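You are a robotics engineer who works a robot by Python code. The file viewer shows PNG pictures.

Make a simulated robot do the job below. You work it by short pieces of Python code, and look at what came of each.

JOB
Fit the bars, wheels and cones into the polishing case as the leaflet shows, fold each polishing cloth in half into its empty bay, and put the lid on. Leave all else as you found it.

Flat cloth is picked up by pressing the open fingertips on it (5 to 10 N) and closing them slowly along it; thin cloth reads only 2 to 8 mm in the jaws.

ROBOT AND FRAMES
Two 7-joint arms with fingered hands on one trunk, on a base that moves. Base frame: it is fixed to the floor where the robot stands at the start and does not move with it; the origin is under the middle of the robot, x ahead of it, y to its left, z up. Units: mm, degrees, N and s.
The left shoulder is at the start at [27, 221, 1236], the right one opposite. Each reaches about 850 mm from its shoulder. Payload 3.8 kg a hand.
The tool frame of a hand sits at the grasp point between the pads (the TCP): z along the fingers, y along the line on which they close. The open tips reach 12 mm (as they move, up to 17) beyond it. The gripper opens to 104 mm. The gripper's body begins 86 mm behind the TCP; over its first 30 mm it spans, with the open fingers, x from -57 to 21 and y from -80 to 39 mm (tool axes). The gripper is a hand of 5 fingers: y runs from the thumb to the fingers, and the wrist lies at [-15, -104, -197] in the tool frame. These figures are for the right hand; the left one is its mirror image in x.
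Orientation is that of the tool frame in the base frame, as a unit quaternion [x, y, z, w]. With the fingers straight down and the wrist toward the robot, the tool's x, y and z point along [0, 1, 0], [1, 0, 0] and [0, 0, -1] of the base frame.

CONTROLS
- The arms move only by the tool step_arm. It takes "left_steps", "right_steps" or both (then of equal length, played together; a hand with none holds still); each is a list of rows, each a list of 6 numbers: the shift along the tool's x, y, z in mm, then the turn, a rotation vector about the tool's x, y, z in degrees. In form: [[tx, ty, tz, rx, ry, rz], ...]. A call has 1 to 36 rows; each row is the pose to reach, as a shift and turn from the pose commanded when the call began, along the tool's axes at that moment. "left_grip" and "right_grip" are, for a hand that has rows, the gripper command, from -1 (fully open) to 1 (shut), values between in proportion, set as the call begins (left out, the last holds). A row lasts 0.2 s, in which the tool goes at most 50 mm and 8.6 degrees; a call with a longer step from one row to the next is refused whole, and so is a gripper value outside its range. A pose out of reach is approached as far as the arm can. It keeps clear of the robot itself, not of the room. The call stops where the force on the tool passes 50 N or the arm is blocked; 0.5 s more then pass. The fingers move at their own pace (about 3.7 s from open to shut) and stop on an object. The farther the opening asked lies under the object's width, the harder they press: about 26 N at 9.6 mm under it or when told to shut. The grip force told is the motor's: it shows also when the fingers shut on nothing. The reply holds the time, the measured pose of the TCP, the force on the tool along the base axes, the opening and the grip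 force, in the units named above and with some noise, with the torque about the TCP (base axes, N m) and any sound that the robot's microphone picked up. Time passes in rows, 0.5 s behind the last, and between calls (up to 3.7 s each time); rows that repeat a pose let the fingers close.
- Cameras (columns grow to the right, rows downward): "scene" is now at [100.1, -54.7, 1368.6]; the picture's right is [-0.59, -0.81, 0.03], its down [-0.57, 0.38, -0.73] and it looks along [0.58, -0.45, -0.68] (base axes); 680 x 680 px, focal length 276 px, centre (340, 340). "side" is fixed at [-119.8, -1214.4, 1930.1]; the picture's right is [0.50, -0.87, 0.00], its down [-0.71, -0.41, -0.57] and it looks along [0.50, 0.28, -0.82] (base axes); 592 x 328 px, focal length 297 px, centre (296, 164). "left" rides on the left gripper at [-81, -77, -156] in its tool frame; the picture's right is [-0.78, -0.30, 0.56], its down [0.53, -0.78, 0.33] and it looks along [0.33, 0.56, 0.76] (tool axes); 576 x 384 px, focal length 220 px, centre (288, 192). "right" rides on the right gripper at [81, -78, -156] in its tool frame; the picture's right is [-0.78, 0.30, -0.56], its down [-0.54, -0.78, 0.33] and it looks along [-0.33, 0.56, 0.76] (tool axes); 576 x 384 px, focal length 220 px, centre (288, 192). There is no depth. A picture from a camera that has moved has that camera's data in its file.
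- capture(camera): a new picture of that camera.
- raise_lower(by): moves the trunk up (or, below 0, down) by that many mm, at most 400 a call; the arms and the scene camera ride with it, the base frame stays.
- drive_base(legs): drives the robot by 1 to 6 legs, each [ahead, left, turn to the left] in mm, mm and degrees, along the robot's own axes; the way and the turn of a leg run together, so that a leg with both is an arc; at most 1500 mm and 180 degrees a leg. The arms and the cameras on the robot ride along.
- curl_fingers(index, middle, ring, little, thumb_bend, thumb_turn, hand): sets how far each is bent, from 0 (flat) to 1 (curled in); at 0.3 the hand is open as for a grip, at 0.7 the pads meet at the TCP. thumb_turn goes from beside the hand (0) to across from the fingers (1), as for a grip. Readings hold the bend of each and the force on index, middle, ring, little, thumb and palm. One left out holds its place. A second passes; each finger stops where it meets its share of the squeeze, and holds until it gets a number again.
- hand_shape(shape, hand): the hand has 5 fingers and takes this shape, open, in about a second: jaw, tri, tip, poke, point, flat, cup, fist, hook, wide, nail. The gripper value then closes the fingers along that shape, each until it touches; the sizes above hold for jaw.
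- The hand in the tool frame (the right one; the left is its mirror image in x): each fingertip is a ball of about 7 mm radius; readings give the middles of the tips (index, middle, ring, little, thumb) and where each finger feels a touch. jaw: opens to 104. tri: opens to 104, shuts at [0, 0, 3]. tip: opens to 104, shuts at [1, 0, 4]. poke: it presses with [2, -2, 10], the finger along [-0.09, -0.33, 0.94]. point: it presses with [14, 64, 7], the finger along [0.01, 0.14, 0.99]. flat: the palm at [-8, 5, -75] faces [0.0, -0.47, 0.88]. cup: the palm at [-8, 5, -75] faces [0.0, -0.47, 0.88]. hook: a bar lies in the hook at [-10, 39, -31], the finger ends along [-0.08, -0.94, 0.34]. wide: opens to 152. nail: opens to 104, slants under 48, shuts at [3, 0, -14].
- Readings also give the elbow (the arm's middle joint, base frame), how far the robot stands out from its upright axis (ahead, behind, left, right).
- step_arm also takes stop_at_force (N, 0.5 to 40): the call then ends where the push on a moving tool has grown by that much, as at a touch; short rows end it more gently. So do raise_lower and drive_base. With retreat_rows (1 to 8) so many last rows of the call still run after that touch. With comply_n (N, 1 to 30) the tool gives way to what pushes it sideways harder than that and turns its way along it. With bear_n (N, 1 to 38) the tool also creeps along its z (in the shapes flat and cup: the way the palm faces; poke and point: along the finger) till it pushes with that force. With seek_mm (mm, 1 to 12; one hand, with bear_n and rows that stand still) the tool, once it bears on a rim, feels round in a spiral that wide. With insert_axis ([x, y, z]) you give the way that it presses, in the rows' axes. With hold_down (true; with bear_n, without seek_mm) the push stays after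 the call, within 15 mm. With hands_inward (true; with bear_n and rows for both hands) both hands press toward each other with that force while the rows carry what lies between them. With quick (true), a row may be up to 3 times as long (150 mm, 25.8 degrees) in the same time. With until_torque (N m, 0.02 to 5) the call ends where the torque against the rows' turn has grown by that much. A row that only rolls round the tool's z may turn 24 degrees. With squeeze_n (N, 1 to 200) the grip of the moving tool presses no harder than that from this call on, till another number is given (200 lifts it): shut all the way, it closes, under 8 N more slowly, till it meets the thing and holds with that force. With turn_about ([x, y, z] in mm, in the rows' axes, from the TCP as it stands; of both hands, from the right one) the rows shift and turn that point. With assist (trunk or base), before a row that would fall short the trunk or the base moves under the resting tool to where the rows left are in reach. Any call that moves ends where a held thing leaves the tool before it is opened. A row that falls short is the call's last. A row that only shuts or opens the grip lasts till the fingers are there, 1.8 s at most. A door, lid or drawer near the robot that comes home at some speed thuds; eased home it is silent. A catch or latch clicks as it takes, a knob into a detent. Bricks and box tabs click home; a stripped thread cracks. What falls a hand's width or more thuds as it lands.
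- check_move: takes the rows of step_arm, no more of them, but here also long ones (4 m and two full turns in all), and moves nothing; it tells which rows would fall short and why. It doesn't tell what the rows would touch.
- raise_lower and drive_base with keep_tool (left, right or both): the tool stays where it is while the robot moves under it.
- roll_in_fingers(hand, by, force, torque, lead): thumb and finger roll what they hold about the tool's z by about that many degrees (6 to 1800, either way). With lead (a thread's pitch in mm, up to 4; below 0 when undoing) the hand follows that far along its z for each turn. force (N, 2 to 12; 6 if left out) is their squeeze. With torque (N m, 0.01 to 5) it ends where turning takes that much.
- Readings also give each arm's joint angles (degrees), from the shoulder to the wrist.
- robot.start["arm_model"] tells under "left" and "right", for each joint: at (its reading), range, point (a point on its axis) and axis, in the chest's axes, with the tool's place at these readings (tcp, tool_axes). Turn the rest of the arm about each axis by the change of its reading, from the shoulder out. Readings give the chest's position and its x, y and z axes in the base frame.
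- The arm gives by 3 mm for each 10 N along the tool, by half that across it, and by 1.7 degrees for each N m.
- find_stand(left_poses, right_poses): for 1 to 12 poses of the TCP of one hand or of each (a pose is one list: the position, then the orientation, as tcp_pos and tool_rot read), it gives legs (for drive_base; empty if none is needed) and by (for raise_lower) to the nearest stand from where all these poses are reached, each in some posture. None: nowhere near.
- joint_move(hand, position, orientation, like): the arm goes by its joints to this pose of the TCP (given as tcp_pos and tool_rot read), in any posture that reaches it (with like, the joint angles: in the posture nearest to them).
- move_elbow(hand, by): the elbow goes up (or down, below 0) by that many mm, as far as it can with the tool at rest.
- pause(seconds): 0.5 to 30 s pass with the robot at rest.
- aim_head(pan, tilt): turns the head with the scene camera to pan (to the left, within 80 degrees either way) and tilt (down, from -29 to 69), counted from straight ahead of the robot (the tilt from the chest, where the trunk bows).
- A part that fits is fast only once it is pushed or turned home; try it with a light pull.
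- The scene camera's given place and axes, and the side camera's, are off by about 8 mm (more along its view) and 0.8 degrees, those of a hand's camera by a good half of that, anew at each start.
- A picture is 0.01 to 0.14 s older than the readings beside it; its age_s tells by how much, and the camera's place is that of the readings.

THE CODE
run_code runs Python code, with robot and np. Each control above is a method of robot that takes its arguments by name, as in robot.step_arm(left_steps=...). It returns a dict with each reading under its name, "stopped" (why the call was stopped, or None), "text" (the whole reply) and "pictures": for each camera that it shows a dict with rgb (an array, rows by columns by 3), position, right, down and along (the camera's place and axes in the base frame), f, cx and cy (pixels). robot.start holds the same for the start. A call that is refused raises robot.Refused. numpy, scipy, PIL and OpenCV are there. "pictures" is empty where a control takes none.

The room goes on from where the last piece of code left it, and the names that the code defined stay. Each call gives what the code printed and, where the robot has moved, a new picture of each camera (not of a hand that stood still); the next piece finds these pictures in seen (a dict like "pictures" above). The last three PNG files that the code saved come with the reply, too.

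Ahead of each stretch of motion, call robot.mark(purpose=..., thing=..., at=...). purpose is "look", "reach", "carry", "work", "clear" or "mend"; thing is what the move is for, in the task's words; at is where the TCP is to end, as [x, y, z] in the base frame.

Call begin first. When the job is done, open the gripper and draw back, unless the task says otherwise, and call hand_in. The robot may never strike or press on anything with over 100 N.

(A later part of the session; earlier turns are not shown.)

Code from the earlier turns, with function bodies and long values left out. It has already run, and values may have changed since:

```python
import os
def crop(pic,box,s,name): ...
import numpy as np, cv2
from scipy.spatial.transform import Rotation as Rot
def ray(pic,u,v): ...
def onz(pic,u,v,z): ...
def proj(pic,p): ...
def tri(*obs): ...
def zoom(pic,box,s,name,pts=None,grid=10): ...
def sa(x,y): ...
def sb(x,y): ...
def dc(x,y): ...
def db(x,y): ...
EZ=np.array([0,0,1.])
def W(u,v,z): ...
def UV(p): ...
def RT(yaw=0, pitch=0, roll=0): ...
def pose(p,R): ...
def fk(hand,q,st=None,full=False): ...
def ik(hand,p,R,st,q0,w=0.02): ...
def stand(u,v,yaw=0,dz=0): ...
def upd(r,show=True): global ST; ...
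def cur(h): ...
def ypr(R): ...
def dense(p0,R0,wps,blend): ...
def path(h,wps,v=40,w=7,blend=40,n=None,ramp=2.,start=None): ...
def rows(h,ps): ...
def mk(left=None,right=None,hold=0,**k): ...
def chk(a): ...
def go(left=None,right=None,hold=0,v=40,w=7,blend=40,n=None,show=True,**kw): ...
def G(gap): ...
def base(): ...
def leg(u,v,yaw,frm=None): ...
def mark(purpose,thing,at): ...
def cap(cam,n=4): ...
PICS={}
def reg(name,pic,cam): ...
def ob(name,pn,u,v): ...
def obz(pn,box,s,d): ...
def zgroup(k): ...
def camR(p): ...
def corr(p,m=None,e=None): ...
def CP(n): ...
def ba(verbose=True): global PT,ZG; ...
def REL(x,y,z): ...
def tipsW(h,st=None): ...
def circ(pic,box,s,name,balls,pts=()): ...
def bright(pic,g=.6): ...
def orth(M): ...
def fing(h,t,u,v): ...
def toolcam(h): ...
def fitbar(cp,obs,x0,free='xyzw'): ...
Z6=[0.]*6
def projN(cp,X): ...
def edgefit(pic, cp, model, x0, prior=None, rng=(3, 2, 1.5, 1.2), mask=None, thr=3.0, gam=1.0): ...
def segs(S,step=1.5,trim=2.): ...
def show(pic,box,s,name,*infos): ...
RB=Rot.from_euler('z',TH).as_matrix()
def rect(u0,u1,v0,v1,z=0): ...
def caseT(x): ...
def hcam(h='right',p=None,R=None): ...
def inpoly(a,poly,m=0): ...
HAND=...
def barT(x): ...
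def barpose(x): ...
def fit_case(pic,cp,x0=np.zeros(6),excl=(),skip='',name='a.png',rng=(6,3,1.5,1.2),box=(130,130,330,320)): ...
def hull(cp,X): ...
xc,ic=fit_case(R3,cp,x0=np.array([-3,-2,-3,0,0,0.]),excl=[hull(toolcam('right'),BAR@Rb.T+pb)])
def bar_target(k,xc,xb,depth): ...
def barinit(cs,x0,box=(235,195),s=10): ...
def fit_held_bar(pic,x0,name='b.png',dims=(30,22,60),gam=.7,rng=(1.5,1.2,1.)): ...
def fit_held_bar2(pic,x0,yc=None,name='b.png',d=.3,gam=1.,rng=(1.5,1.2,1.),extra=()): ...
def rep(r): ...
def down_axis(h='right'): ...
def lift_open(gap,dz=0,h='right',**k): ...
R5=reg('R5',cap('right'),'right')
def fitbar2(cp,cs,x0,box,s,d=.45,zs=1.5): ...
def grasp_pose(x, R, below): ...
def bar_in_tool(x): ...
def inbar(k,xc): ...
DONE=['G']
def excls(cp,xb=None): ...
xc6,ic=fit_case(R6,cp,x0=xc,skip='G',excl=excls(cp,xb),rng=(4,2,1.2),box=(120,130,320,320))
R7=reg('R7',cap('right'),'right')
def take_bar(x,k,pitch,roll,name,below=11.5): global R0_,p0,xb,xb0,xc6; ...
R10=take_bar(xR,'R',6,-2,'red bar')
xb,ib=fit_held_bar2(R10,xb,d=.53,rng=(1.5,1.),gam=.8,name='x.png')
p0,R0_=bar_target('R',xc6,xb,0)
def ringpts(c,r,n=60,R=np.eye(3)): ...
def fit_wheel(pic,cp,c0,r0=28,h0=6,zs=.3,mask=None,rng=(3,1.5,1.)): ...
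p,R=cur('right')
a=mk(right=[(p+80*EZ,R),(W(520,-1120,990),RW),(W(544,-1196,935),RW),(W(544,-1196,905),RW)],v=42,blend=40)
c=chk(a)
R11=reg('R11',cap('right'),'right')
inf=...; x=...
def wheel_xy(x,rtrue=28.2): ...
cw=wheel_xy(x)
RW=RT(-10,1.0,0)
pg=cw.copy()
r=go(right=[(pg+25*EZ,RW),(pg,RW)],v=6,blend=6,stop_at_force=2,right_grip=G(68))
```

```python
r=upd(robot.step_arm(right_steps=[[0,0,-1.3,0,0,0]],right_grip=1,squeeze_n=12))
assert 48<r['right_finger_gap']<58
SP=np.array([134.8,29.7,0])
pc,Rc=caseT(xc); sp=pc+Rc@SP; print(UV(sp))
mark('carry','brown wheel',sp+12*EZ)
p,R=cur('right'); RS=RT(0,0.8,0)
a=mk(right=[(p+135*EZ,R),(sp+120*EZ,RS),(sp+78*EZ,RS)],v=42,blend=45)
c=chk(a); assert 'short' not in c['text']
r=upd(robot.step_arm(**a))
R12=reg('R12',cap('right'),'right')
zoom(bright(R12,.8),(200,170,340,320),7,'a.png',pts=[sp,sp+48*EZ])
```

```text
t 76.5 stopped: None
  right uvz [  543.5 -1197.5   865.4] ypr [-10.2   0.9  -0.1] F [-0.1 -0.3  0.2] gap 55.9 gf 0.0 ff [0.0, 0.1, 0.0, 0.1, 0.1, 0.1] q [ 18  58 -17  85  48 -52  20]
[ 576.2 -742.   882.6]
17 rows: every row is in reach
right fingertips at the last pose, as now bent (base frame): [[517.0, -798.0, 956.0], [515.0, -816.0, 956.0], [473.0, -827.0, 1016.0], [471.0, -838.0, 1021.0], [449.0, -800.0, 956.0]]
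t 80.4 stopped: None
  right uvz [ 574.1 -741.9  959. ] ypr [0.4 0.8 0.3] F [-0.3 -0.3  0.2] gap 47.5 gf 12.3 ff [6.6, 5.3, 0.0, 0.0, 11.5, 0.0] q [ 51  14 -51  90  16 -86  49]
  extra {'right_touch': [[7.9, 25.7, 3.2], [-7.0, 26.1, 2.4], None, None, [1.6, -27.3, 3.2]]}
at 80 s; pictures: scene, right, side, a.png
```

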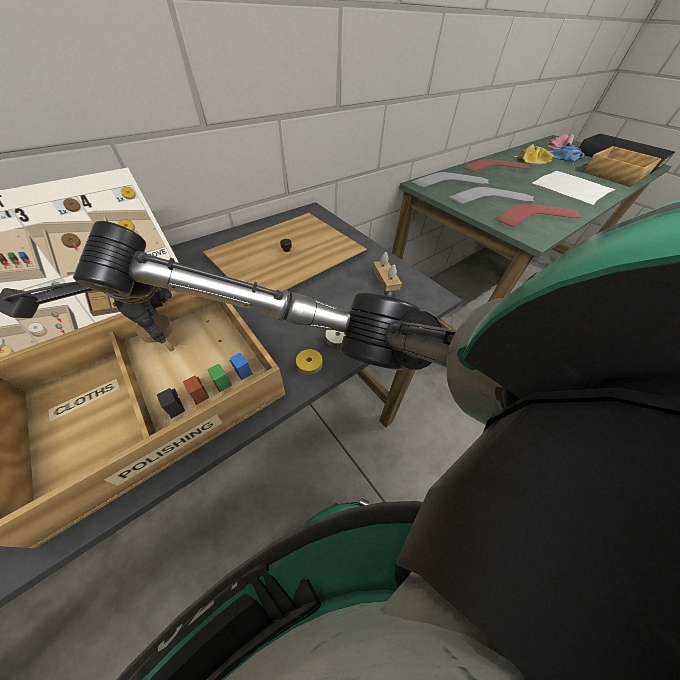

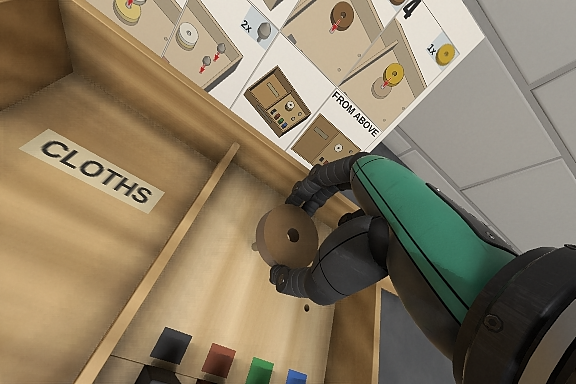

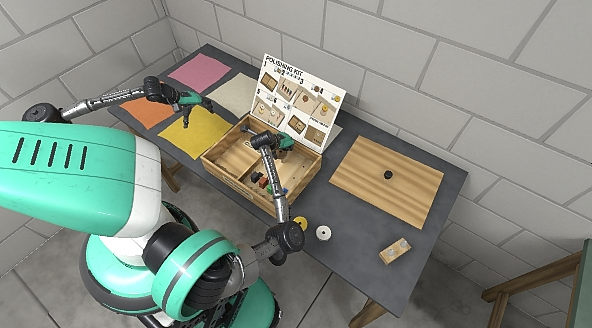

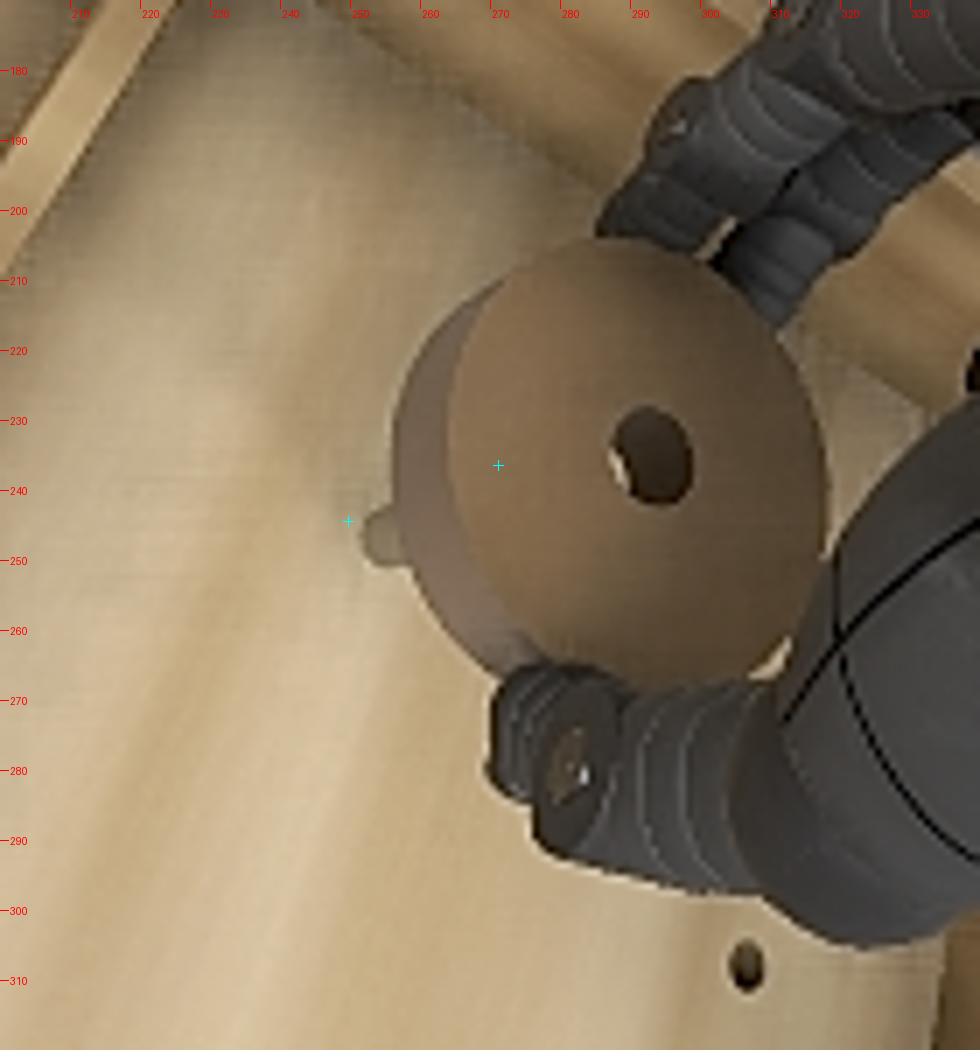

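```python
zoom(R12,(130,290,340,384),6,'a.png')
zoom(R12,(10,110,260,230),5,'b.png')
zoom(R5,(0,0,260,260),4.5,'c.png')
```

```text
at 80 s; pictures: a.png, b.png, c.png
```

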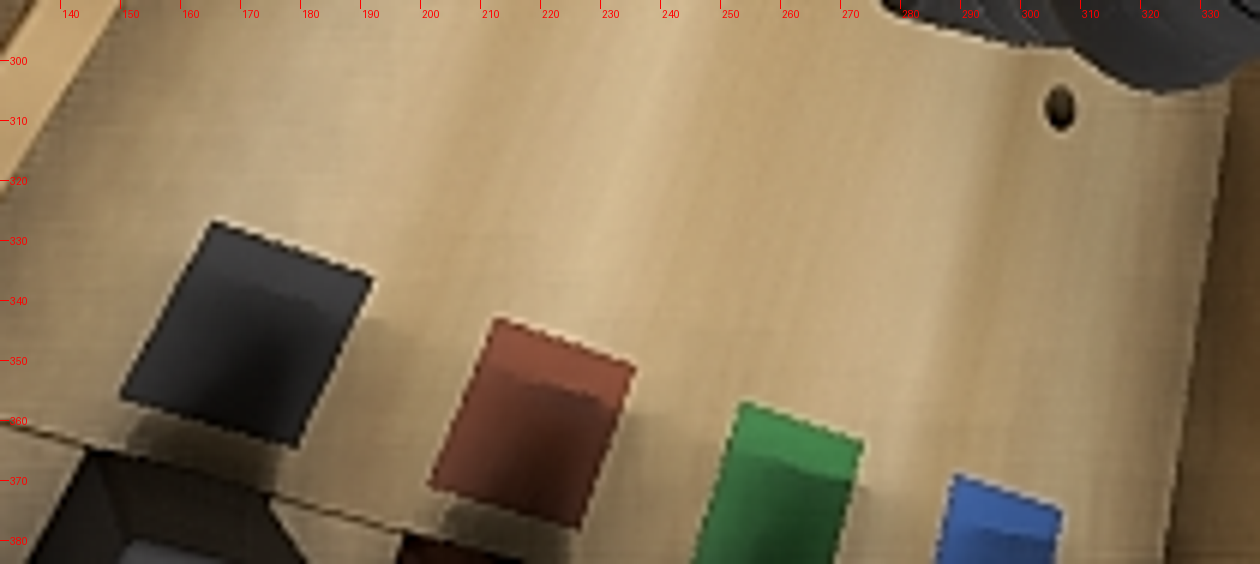

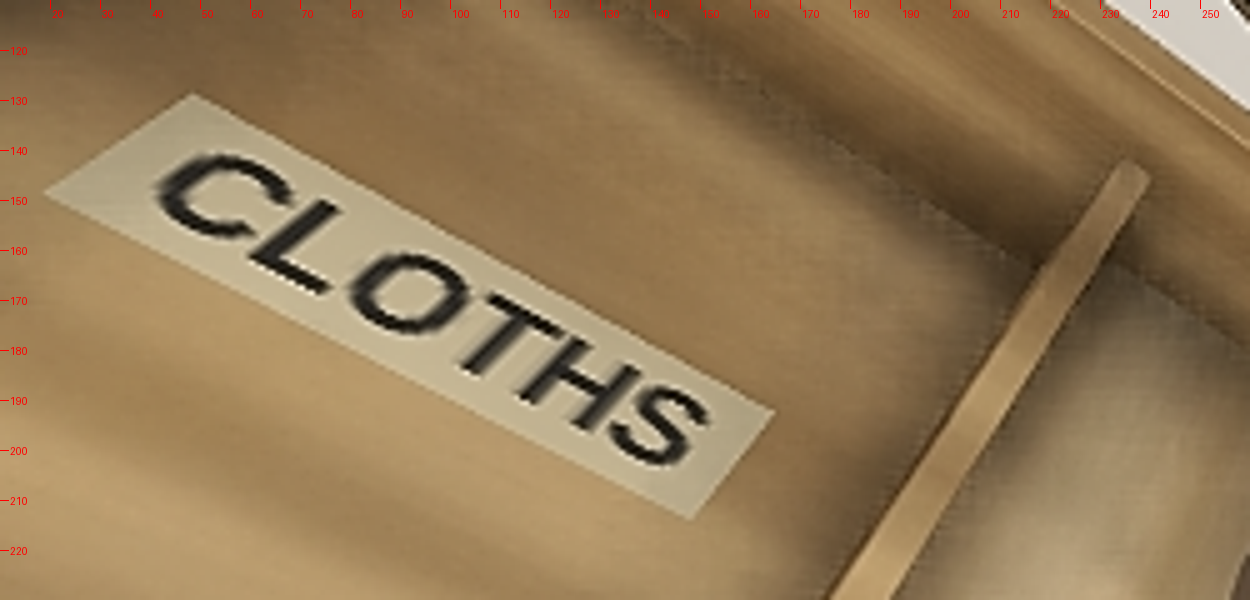

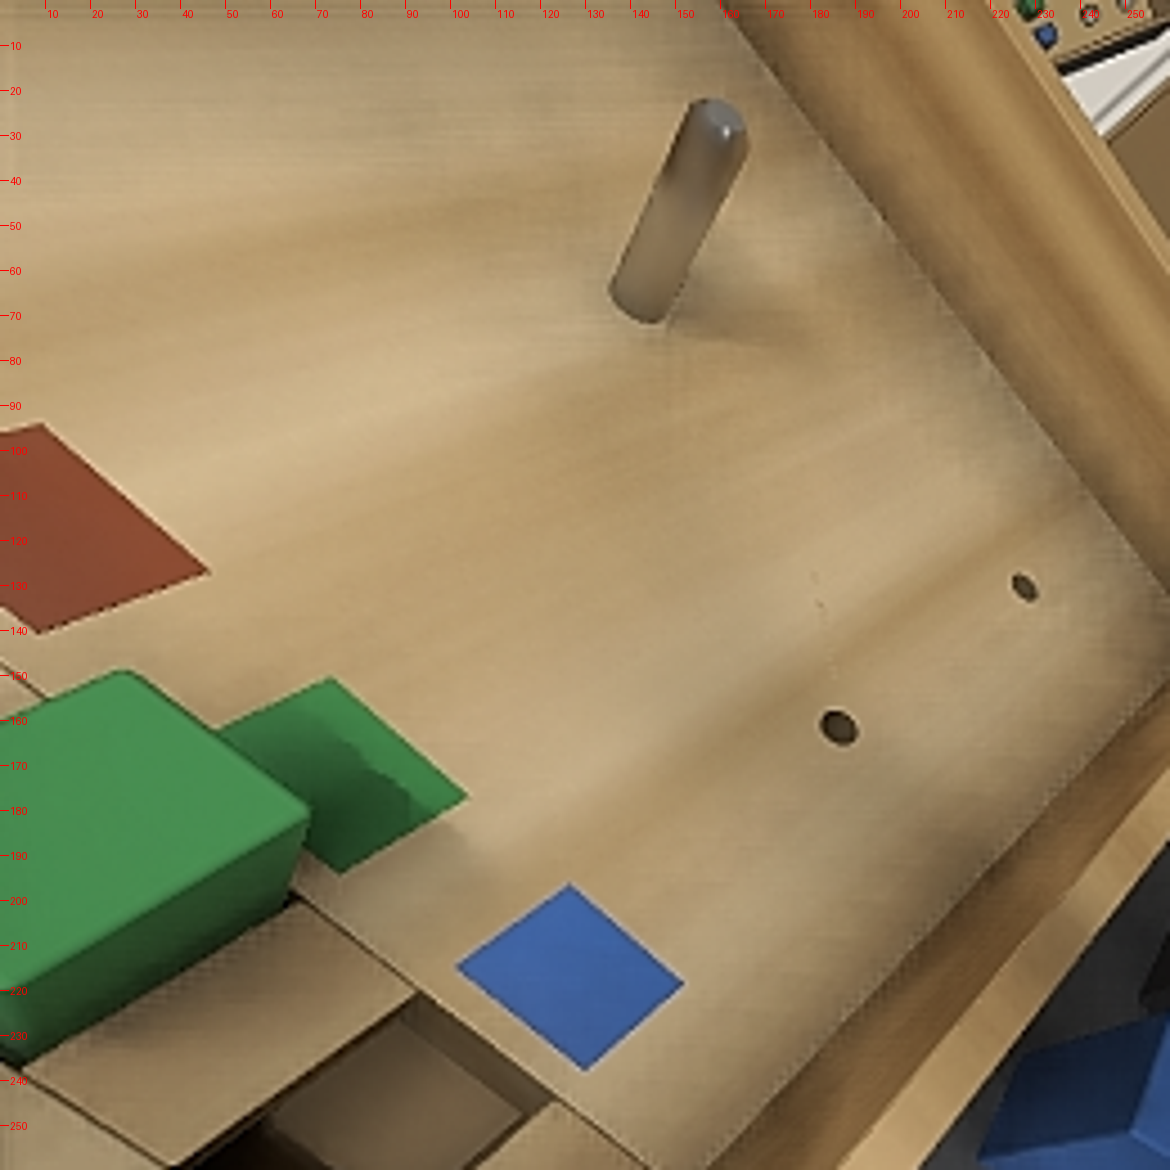

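```python
obz('R12',(130,290),6,{'pK fl':(211,220),'pK fr':(374,277),'pK nr':(298,449),'pK nl':(117,398),'pR fl':(496,316),'pR fr':(637,367),'pR nr':(580,531),'pR nl':(427,486),'pG fl':(741,399),'pG fr':(865,443),'pB fl':(954,473),'pB fr':(1064,511),'hole near':(1060,108)})
obz('R12',(10,110),5,{'lab fl':(193,92),'lab fr':(776,411),'lab nr':(691,521),'lab nl':(42,192),'div far':(1137,167)})
ob('spindle bot','R12',200+386/7,170+537/7)
obz('R5',(0,0),4.5,{'pR fl':(43,423),'pR fr':(211,572),'pR nr':(38,635),'pG fl':(330,676),'pG fr':(469,796),'pG nr':(340,875),'pB fl':(570,883),'pB fr':(686,984),'pB nr':(585,1072),'pB nl':(455,967),'sB fl':(420,992),'sB fr':(557,1103),'hole near':(839,727),'hole far':(1024,587),'spindle top':(722,117),'spindle bot':(641,297)})
obz('R7',(10,50),6,{'hole near':(633,1036),'hole far':(993,711),'spindle top':(141,116),'spindle bot':(213,426)})
ba()
for k in ('spindle top','spindle bot','hole near','hole far','pK fl','pB fr','div far','lab fl','lab nr'): print(k,UV(PT[k]))
def seen_as(n,X,cp):
    # where a fitted point lies in the frame of the hand's told pose for picture n
    c=CP(n); q=np.array([c['right'],c['down'],c['along']])@(X-c['position'])
    return cp['position']+np.array([cp['right'],cp['down'],cp['along']]).T@q
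cp=hcam()
print('spindle',UV(seen_as('R12',PT['spindle bot'],cp)),UV(seen_as('R12',PT['spindle top'],cp)))
THUMB=[(266,275),(272,263),(290,264),(310,264),(317,248),(335,225),(400,220),(400,330),(266,300)]
def fit_held_wheel(pic,x0=(0,-1,-1.5,0,0),r=28.15,name='a.png'):
    tc=toolcam('right')
    def model(x):
        R=Rot.from_rotvec(np.radians([x[3],x[4],0])).as_matrix()
        a,b=ringpts(np.array(x[:3]),r,120,R); c,d=ringpts(np.array(x[:3]),6.0,30,R); return np.r_[a,c],np.r_[b,d]
    x,inf=edgefit(pic,tc,model,x0,prior=lambda x:(x-np.array(x0))/[5,5,5,3,3],rng=(3,1.5,1.),mask=lambda a:~inpoly(a,THUMB,1.5),gam=.8)
    show(pic,(240,190,340,290),9,name,inf); print('wheel',x,round(inf['med'],2),np.round(inf['sd'],2).tolist()); return x
xw=fit_held_wheel(R12)
```

```text
scene [ 2.2  4.7 13.6] [0.18, -0.01, 0.03]
side [-0.8 -2.2  2.2] [-0.29, 0.18, 0.04]
left [ 2.7 -2.3 -2.8] [-0.8, 0.06, 0.06]
right [-4.7 -3.1 -0.2] [-0.07, 0.23, 0.72]
S0 rms 0.25 [0.1 0.1 0.1] [0.01, 0.02, 0.03] []
D0 rms 0.38 [0. 0. 0.] [-0.0, 0.0, -0.0] [('lid nr', [-1.8, -0.2])]
L0 rms 0.23 [ 0.7 -1.8 -1.2] [-0.19, 0.32, 0.08] []
R0 rms 0.50 [-3.5 -1.3 -0.3] [-0.14, 0.26, -0.44] []
S1 rms 0.26 [-0.1 -0.1 -0.3] [-0.01, -0.03, -0.03] []
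L1 rms 0.16 [ 1.5 -6.2 -0.5] [0.08, 0.28, -0.02] []
R1 rms 0.22 [-1.1 -2.   0.2] [-0.27, 0.43, -0.49] []
R2 rms 0.14 [-0.3  1.5 -0. ] [0.02, 0.03, 0.03] []
R3 rms 0.17 [0.3 0.4 2.9] [0.15, -0.31, -0.12] []
R5 rms 0.18 [1.1 1.  0.9] [0.04, -0.11, 0.08] []
R7 rms 0.26 [ 0.1  1.5 -1.1] [0.0, -0.32, 0.15] []
R9 rms 0.16 [ 1.4  1.5 -1.4] [-0.03, -0.09, 0.17] []
R12 rms 0.16 [-0.1  1.3  1.2] [0.07, -0.15, 0.22] []
{'bartop': np.float64(912.3), 'bay': np.float64(862.3), 'insert': np.float64(885.9), 'lid': np.float64(861.7), 'rim': np.float64(943.8), 'stand': np.float64(876.6), 'table': np.float64(852.4), 'wheel': np.float64(865.7)}
spindle top [ 578.3 -740.4  933.8]
spindle bot [ 577.9 -741.2  885.6]
hole near [ 542.8 -828.9  885.6]
hole far [ 612.5 -828.8  885.7]
pK fl [ 483.8 -694.1  885.7]
pB fr [ 483.9 -847.2  886.2]
div far [ 658.3 -662.5  919.3]
lab fl [ 591.5 -520.3  862.2]
lab nr [ 563.5 -630.3  862.3]
spindle [ 577.3 -743.2  884.2] [ 577.9 -742.3  932.3]
wheel [ 0.7 -0.4 -2.7  1.7 -0.5] 0.11 [0.3, 0.33, 0.62, 0.42, 0.33]
at 80 s; pictures: a.png
```

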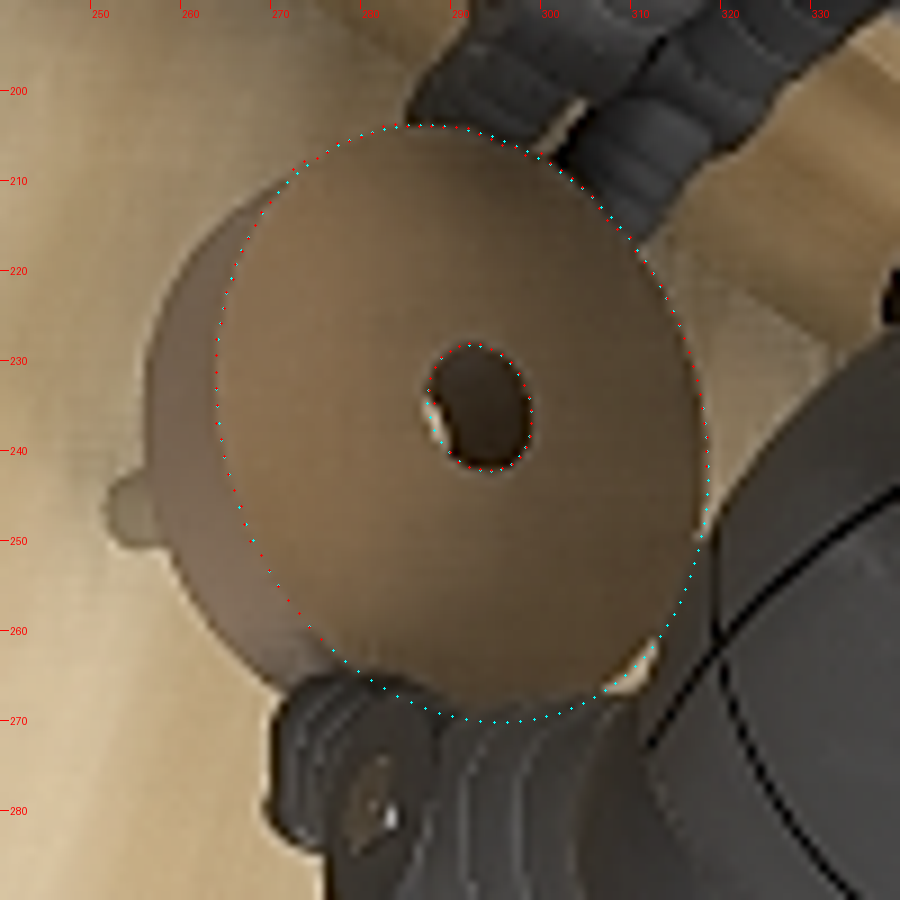

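```python
def wheel_target(xw,spt,yaw=0):
    Rw=Rot.from_rotvec(np.radians([xw[3],xw[4],0])).as_matrix()
    R=RT(yaw,0,0)@Rot.from_rotvec(-np.radians([xw[3],xw[4],0])*.6).as_matrix()
    return spt-R@(xw[:3]+Rw@[0,0,13.]),R
spt=W(577.7,-742.7,932.3)
p0,Rw_=wheel_target(xw,spt); print(UV(p0),ypr(Rw_))
r=go(right=[(p0+6*EZ,Rw_),(p0-51*EZ,Rw_)],v=5,blend=3,stop_at_force=4)
print('depth',p0[2]-cur('right')[0][2])
```

```text
[ 578.3 -743.4  942.6] [-0.   1.  -0.3]
t 84.3 stopped: stopped in row 16 (right hand): the force on the tool changed by as much as was asked; the commanded pose now lies on the row's line, as far along as the tool got
  right uvz [ 578.7 -743.3  895.5] ypr [-0.2  1.  -0.3] F [-0.2 -0.2  1. ] gap 47.2 gf 12.2 ff [6.7, 5.5, 0.0, 0.1, 11.7, 0.1] q [ 47  14 -54  85  13 -78  51]
  extra {'right_touch': [[8.6, 25.8, 3.7], [-7.7, 26.1, 2.8], None, None, [0.8, -27.9, 3.1]]}
depth 47.12731750856426
at 84 s; pictures: scene, right, side
```

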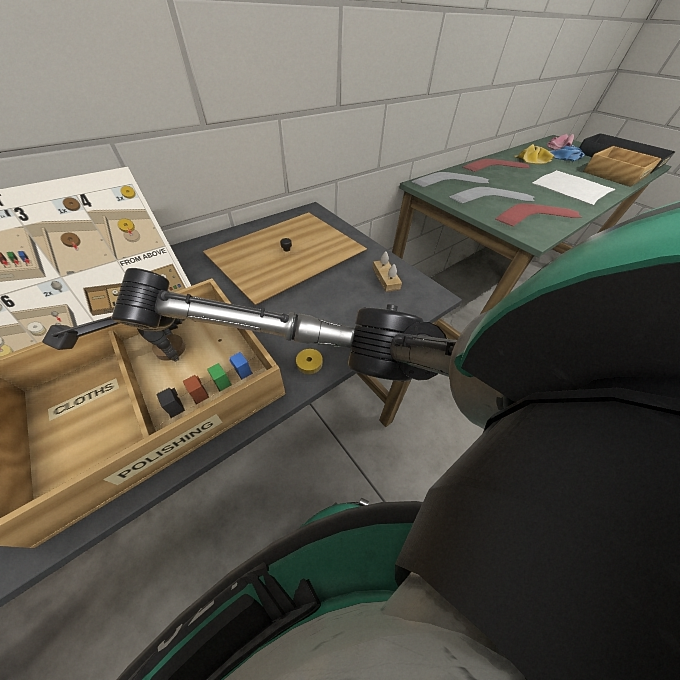

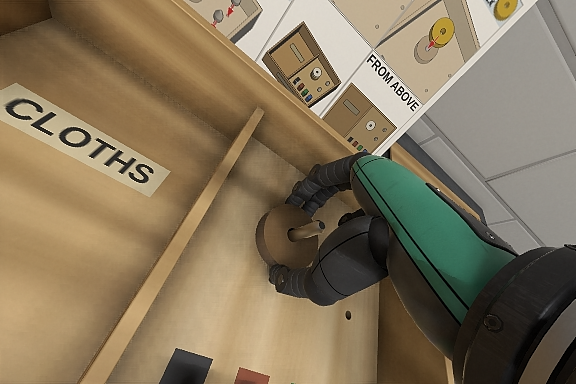

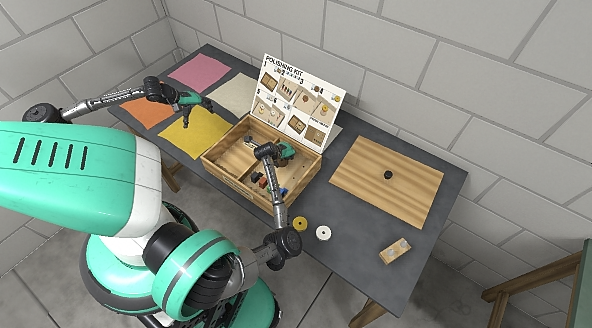

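```python
mark('clear','brown wheel',W(578,-743,985))
r=upd(robot.step_arm(right_steps=[Z6]*2,right_grip=G(68)),False); print(r['right_finger_gap'])
mark('reach','yellow wheel',W(403,-961,865))
p,R=cur('right')
RW=RT(5,0.8,0)
a=mk(right=[(p+100*EZ,R),(W(420,-950,995),RW),(W(403,-961,940),RW),(W(403,-961,900),RW)],v=42,blend=40)
c=chk(a); assert 'short' not in c['text']
r=upd(robot.step_arm(**a,right_grip=G(72)))
R13=reg('R13',cap('right'),'right')
TH2=[(262,280),(272,268),(303,272),(308,255),(330,220),(400,220),(400,330),(262,310)]
x,inf=fit_wheel(R13,hcam(),W(403,-961,865),28.2,6,zs=.3,mask=lambda a:~inpoly(a,TH2,2),rng=(5,3,1.5,1))
print(UV(x[:3]),x[3:],inf['med'],UV(wheel_xy(x)))
show(R13,(200,170,340,320),7,'a.png',inf)
```

```text
68.3
13 rows: every row is in reach
right fingertips at the last pose, as now bent (base frame): [[329.0, -994.0, 896.0], [329.0, -1012.0, 896.0], [279.0, -1026.0, 956.0], [278.0, -1038.0, 962.0], [245.0, -1000.0, 896.0]]
t 89.0 stopped: None
  right uvz [ 402.7 -960.9  899.2] ypr [ 4.9  0.9 -0.1] F [-0.1 -0.4  0.2] gap 71.0 gf 0.3 ff [0.0, 0.0, 0.1, 0.0, 0.0, 0.0] q [  1  66 -22 134  28 -64  50]
[ 402.6 -961.6  865. ] [28.1  6. ] 0.1222521268170282 [ 403.  -962.   864.3]
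at 89 s; pictures: scene, right, side, a.png
```

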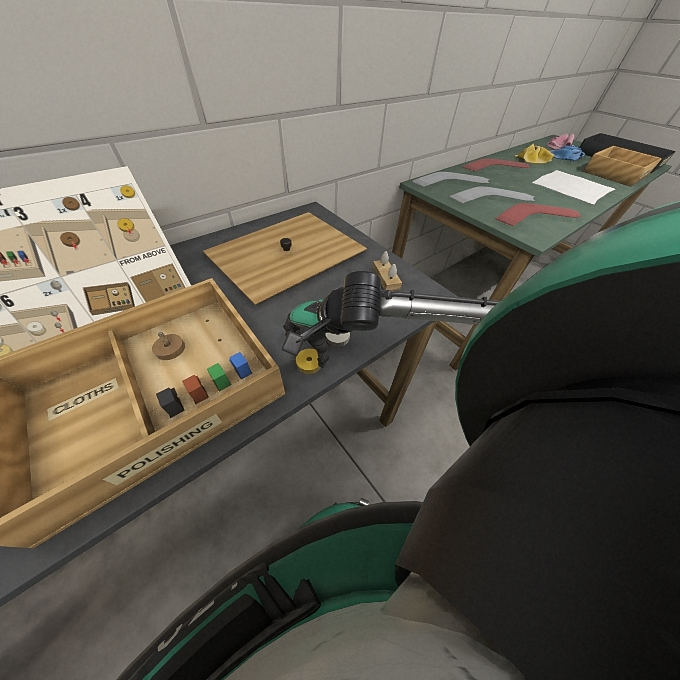

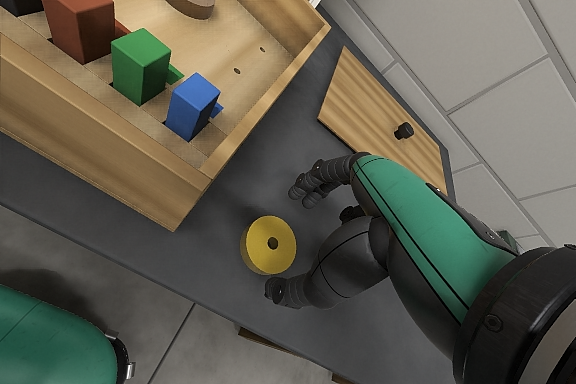

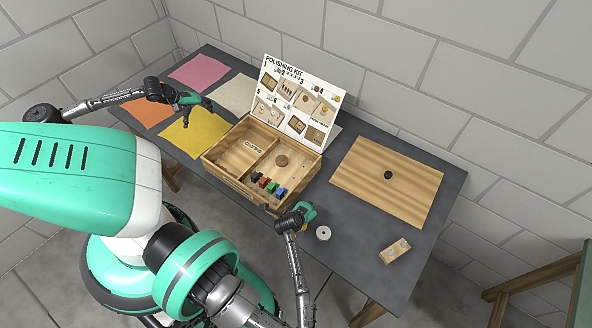

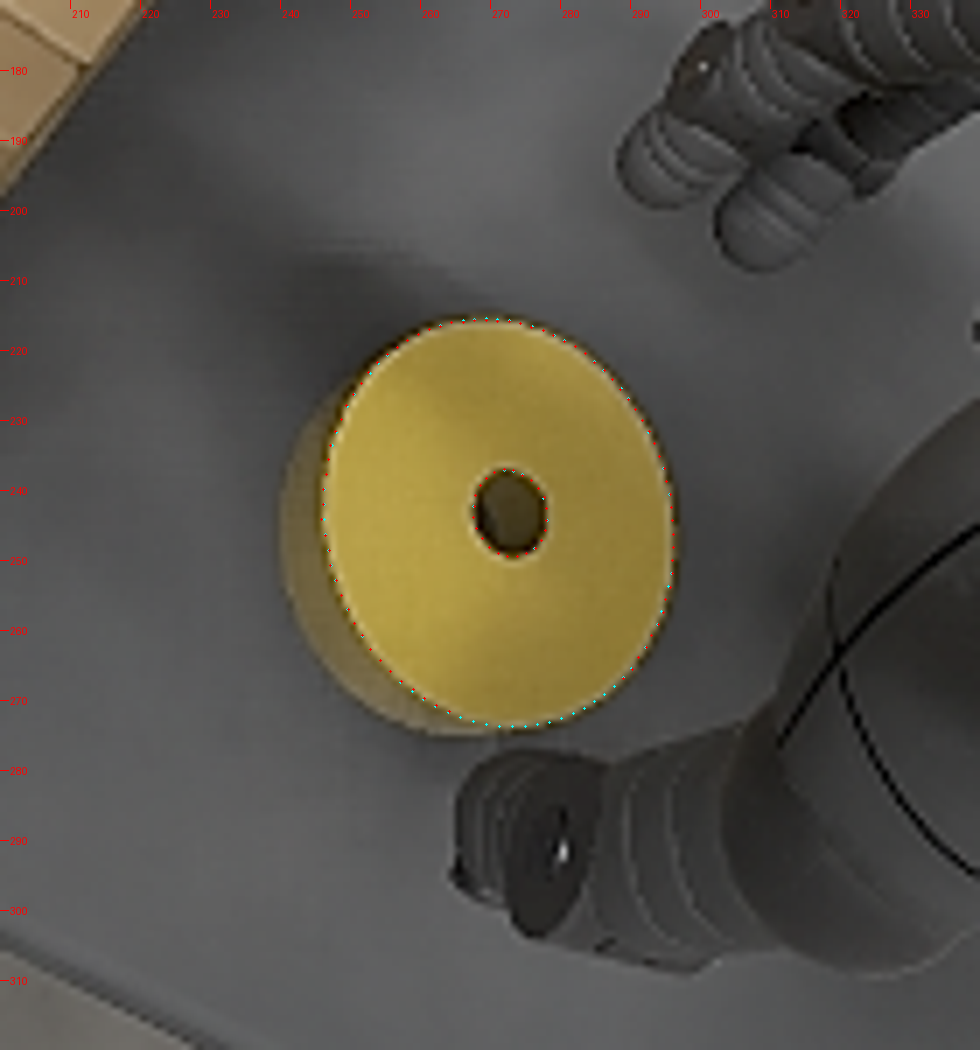

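```python
def take_wheel(x,Rg,name,picname):
    global xw,cp
    cw=wheel_xy(x,28.15); pg=cw-2.5*EZ
    r=go(right=[(pg+20*EZ,Rg),(pg,Rg)],v=6,blend=6,stop_at_force=2,right_grip=G(66))
    r=upd(robot.step_arm(right_steps=[Z6],right_grip=1,squeeze_n=12))
    assert 44<r['right_finger_gap']<56 and r['right_gripper_force']>8
    mark('carry',name,spt-30*EZ)
    p,R=cur('right'); RS=RT(0,1,-.3)
    a=mk(right=[(p+135*EZ,R),(spt+70*EZ,RS),(spt+28*EZ,RS)],v=42,blend=45)
    c=chk(a); assert 'short' not in c['text']
    r=upd(robot.step_arm(**a))
    pic=reg(picname,cap('right'),'right'); cp=hcam()
    xw=fit_held_wheel(pic)
    return pic
def fit_case2(pic,cp,x0,name='b.png',box=(130,230,340,384),holes='n',lab=False):
    # patches and holes of the insert, from the fitted points
    S=[]
    for k in 'KRGB':
        c=[PT['p'+k+' '+t] for t in('fl','fr','nr','nl')]; S+=[(c[0],c[1]),(c[1],(c[1]+c[2])/2),(c[0],(c[0]+c[3])/2)]
    c=[PT['lab '+t] for t in('fl','fr','nr','nl')]; S+=[(c[i],c[(i+1)%4]) for i in range(4)]
    A,A2=segs(S,1.2,2.)
    for k in holes:
        a,b=ringpts(PT['hole near' if k=='n' else 'hole far'],3.5,40); A=np.r_[A,a];A2=np.r_[A2,b]
    O=PT['spindle bot']
    def Tf(x,X): return (X-O)@Rot.from_rotvec(np.radians(x[3:])).as_matrix().T+O+RB@x[:3]
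    def mask(a): return ~inpoly(a,HAND,3)&(a[:,0]>4)&(a[:,1]>4)&(a[:,1]<380)
    x,inf=edgefit(pic,cp,lambda x:(Tf(x,A),Tf(x,A2)),x0,rng=(4,2,1.2),mask=mask,prior=lambda x:x/[4,4,4,.3,.3,.5],thr=6)
    show(pic,box,6,name,inf); print('case',x,inf['n'],round(inf['med'],2),np.round(inf['sd'],2).tolist())
    return x,(lambda X:Tf(x,X))
R14=take_wheel(x,RW,'yellow wheel','R14')
xs,Tf=fit_case2(R14,cp,np.array([-.5,-2,-1.3,0,0,0]))
print(UV(Tf(PT['spindle bot'])),UV(Tf(PT['spindle top'])))
```

```text
t 91.2 stopped: None
  right uvz [ 402.5 -961.7  862.2] ypr [ 4.9  0.9 -0.1] F [-0.2  0.1  0.5] gap 66.2 gf 0.0 ff [0.1, 0.0, 0.0, 0.0, 0.0, 0.0] q [ -1  63 -25 130  23 -60  50]
t 92.7 stopped: None
  right uvz [ 402.4 -961.9  862.3] ypr [ 4.9  0.9 -0.1] F [-0.1  0.   0.4] gap 47.5 gf 11.6 ff [6.2, 6.0, 0.1, 0.1, 12.3, 0.0] q [ -1  63 -25 130  23 -61  50]
  extra {'right_touch': [[7.1, 26.7, 4.1], [-7.5, 26.3, 4.2], None, None, [-0.1, -28.3, 3.1]]}
13 rows: every row is in reach
right fingertips at the last pose, as now bent (base frame): [[518.0, -799.0, 956.0], [517.0, -817.0, 956.0], [477.0, -828.0, 1020.0], [474.0, -839.0, 1026.0], [454.0, -801.0, 956.0]]
t 95.8 stopped: None
  right uvz [ 577.6 -741.6  958.9] ypr [0.3 1.1 0.5] F [-0.4 -0.3  0.2] gap 47.0 gf 12.4 ff [5.3, 6.1, 0.1, 0.0, 11.1, 0.1] q [ 52  14 -52  89  17 -86  49]
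  extra {'right_touch': [[7.2, 26.4, 3.8], [-8.1, 26.0, 3.7], None, None, [0.5, -28.3, 3.0]]}
wheel [-1.2 -0.6 -2.8  1.6 -0.1] 0.02 [0.26, 0.28, 0.52, 0.34, 0.31]
case [-0.8 -2.  -1.9 -0.1  0.3 -0.3] 360 0.07 [0.03, 0.06, 0.12, 0.05, 0.13, 0.02]
[ 577.1 -743.3  883.8] [ 577.8 -742.3  931.9]
at 96 s; pictures: scene, right, side, a.png, b.png
```

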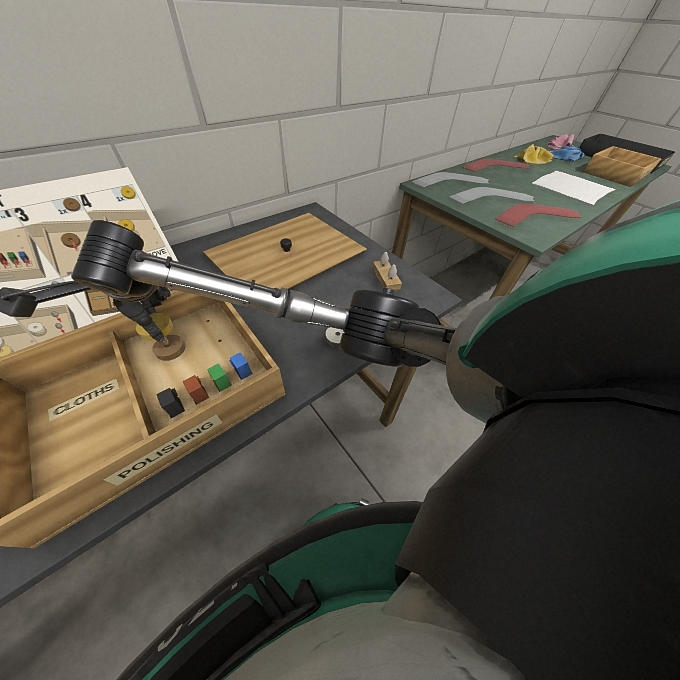

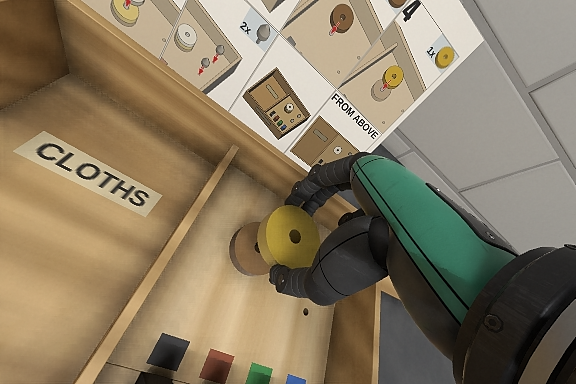

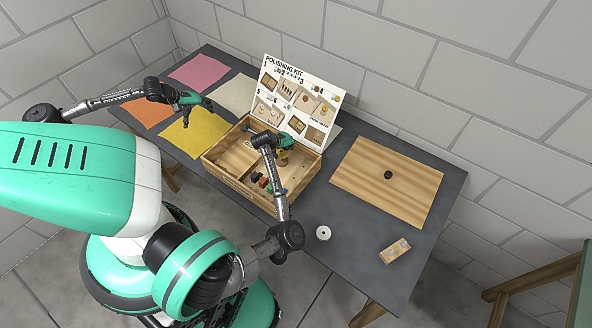

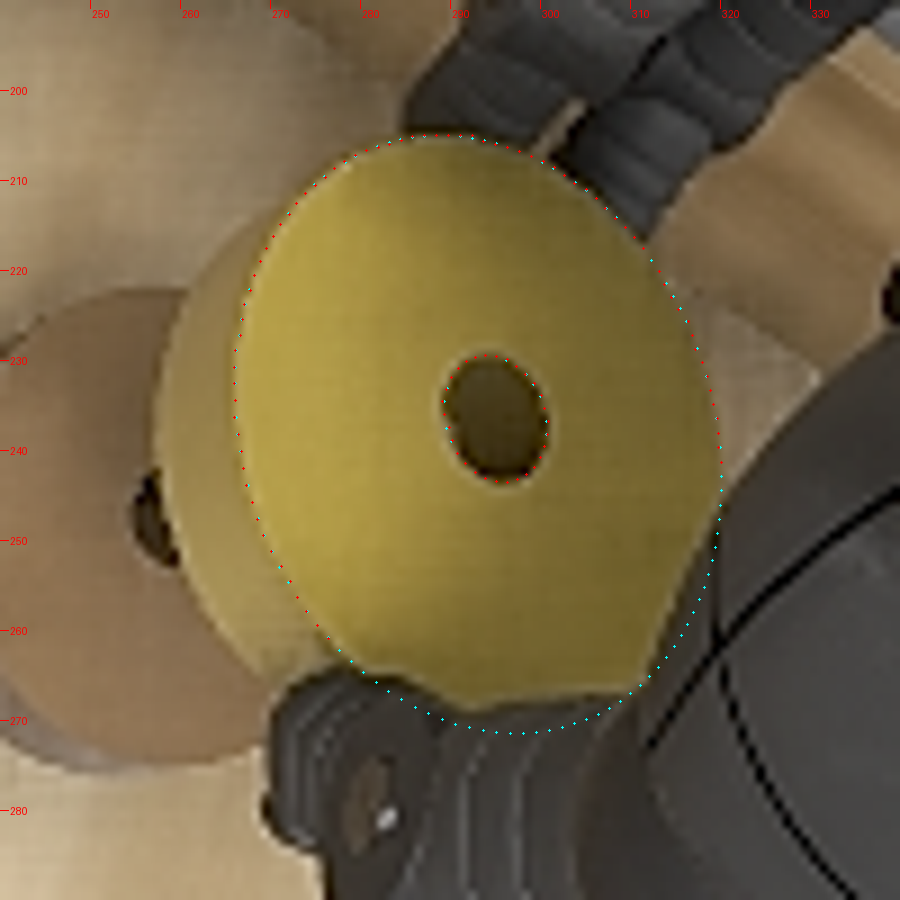

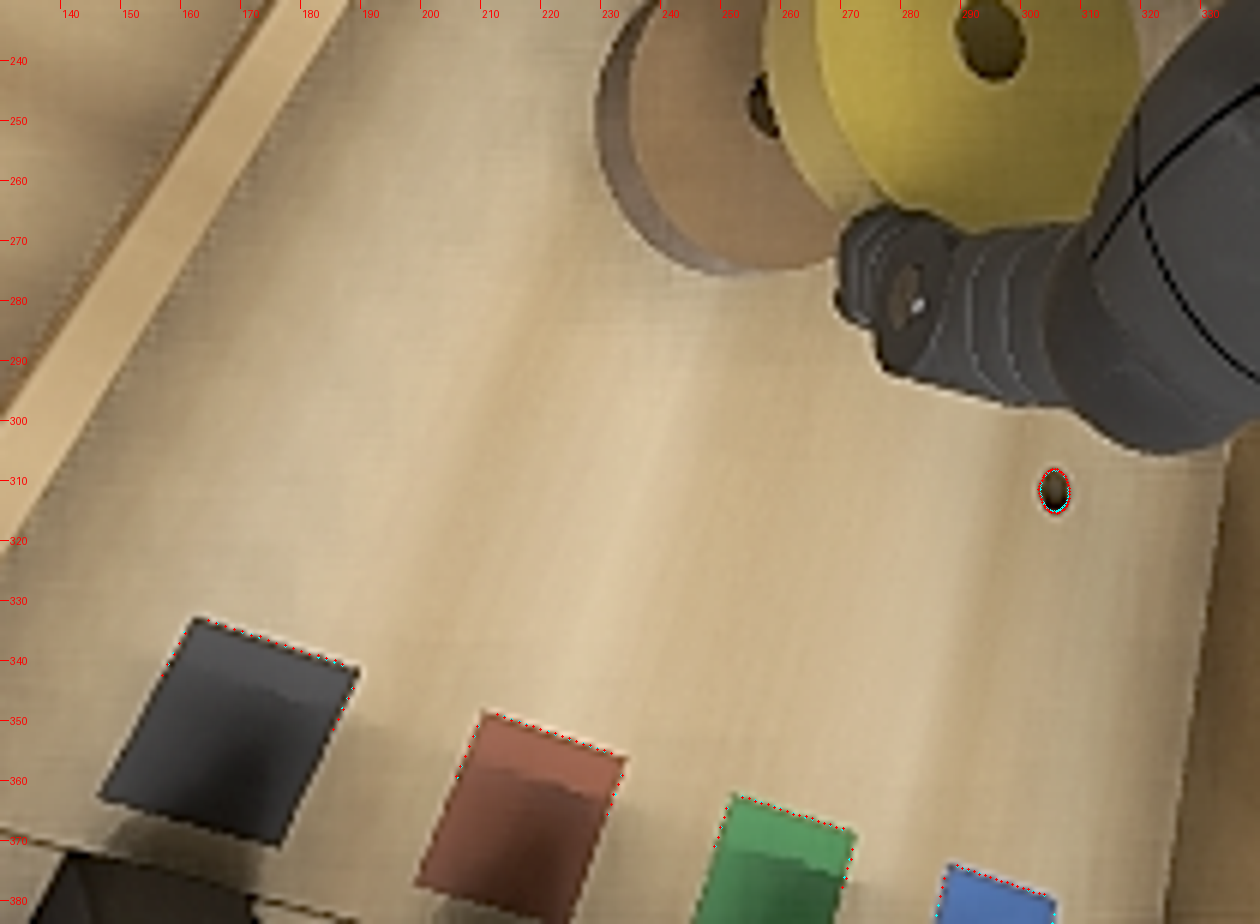

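```python
p0,Rw_=wheel_target(xw,spt); print(UV(p0),ypr(Rw_))
r=go(right=[(p0+6*EZ,Rw_),(p0-38*EZ,Rw_)],v=5,blend=3,stop_at_force=4)
dep=p0[2]-cur('right')[0][2]; print('depth',dep)
if dep>31:
    mark('clear','yellow wheel',W(578,-743,985))
    r=upd(robot.step_arm(right_steps=[Z6]*2,right_grip=G(68)),False); print(r['right_finger_gap'])
    mark('reach','white wheel',W(424,-1055,863))
    p,R=cur('right')
    RW=RT(0,0.8,0)
    a=mk(right=[(p+90*EZ,R),(W(440,-1020,995),RW),(W(424,-1055,940),RW),(W(424,-1055,900),RW)],v=42,blend=40)
    c=chk(a); assert 'short' not in c['text']
    r=upd(robot.step_arm(**a,right_grip=G(72)))
    R15=reg('R15',cap('right'),'right')
    x,inf=fit_wheel(R15,hcam(),W(424,-1055,865),28.2,6,zs=.3,mask=lambda a:~inpoly(a,TH2,2),rng=(5,3,1.5,1))
    print(UV(x[:3]),x[3:],inf['med'],UV(wheel_xy(x)))
    show(R15,(200,170,340,320),7,'a.png',inf)
```

```text
[ 578.5 -741.5  942.5] [-0.   1.  -0.1]
t 99.0 stopped: stopped in row 13 (right hand): the force on the tool changed by as much as was asked; the commanded pose now lies on the row's line, as far along as the tool got
  right uvz [ 578.6 -741.6  910.1] ypr [-0.2  0.7  0.1] F [-0.2  0.2  0.8] gap 46.4 gf 12.3 ff [5.5, 6.4, 0.0, 0.0, 11.8, 0.1] q [ 48  13 -53  86  14 -80  51]
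  extra {'right_touch': [[7.1, 25.8, 3.2], [-7.9, 25.7, 4.6], None, None, [0.1, -28.0, 2.8]]}
depth 32.40725250735761
69.1
14 rows: every row is in reach
right fingertips at the last pose, as now bent (base frame): [[340.0, -1093.0, 895.0], [338.0, -1111.0, 895.0], [286.0, -1122.0, 954.0], [285.0, -1134.0, 960.0], [256.0, -1093.0, 895.0]]
t 104.0 stopped: None
  right uvz [  423.8 -1055.7   898. ] ypr [ 0.2  0.9 -0.1] F [-0.1 -0.2  0.3] gap 72.9 gf 0.0 ff [0.1, 0.1, 0.1, 0.0, 0.0, 0.0] q [-19  72   1 126  39 -53  44]
[  425.6 -1054.2   865. ] [28.4  6.1] 0.11690960695309557 [  425.2 -1053.8   866. ]
at 104 s; pictures: scene, right, side, a.png
```

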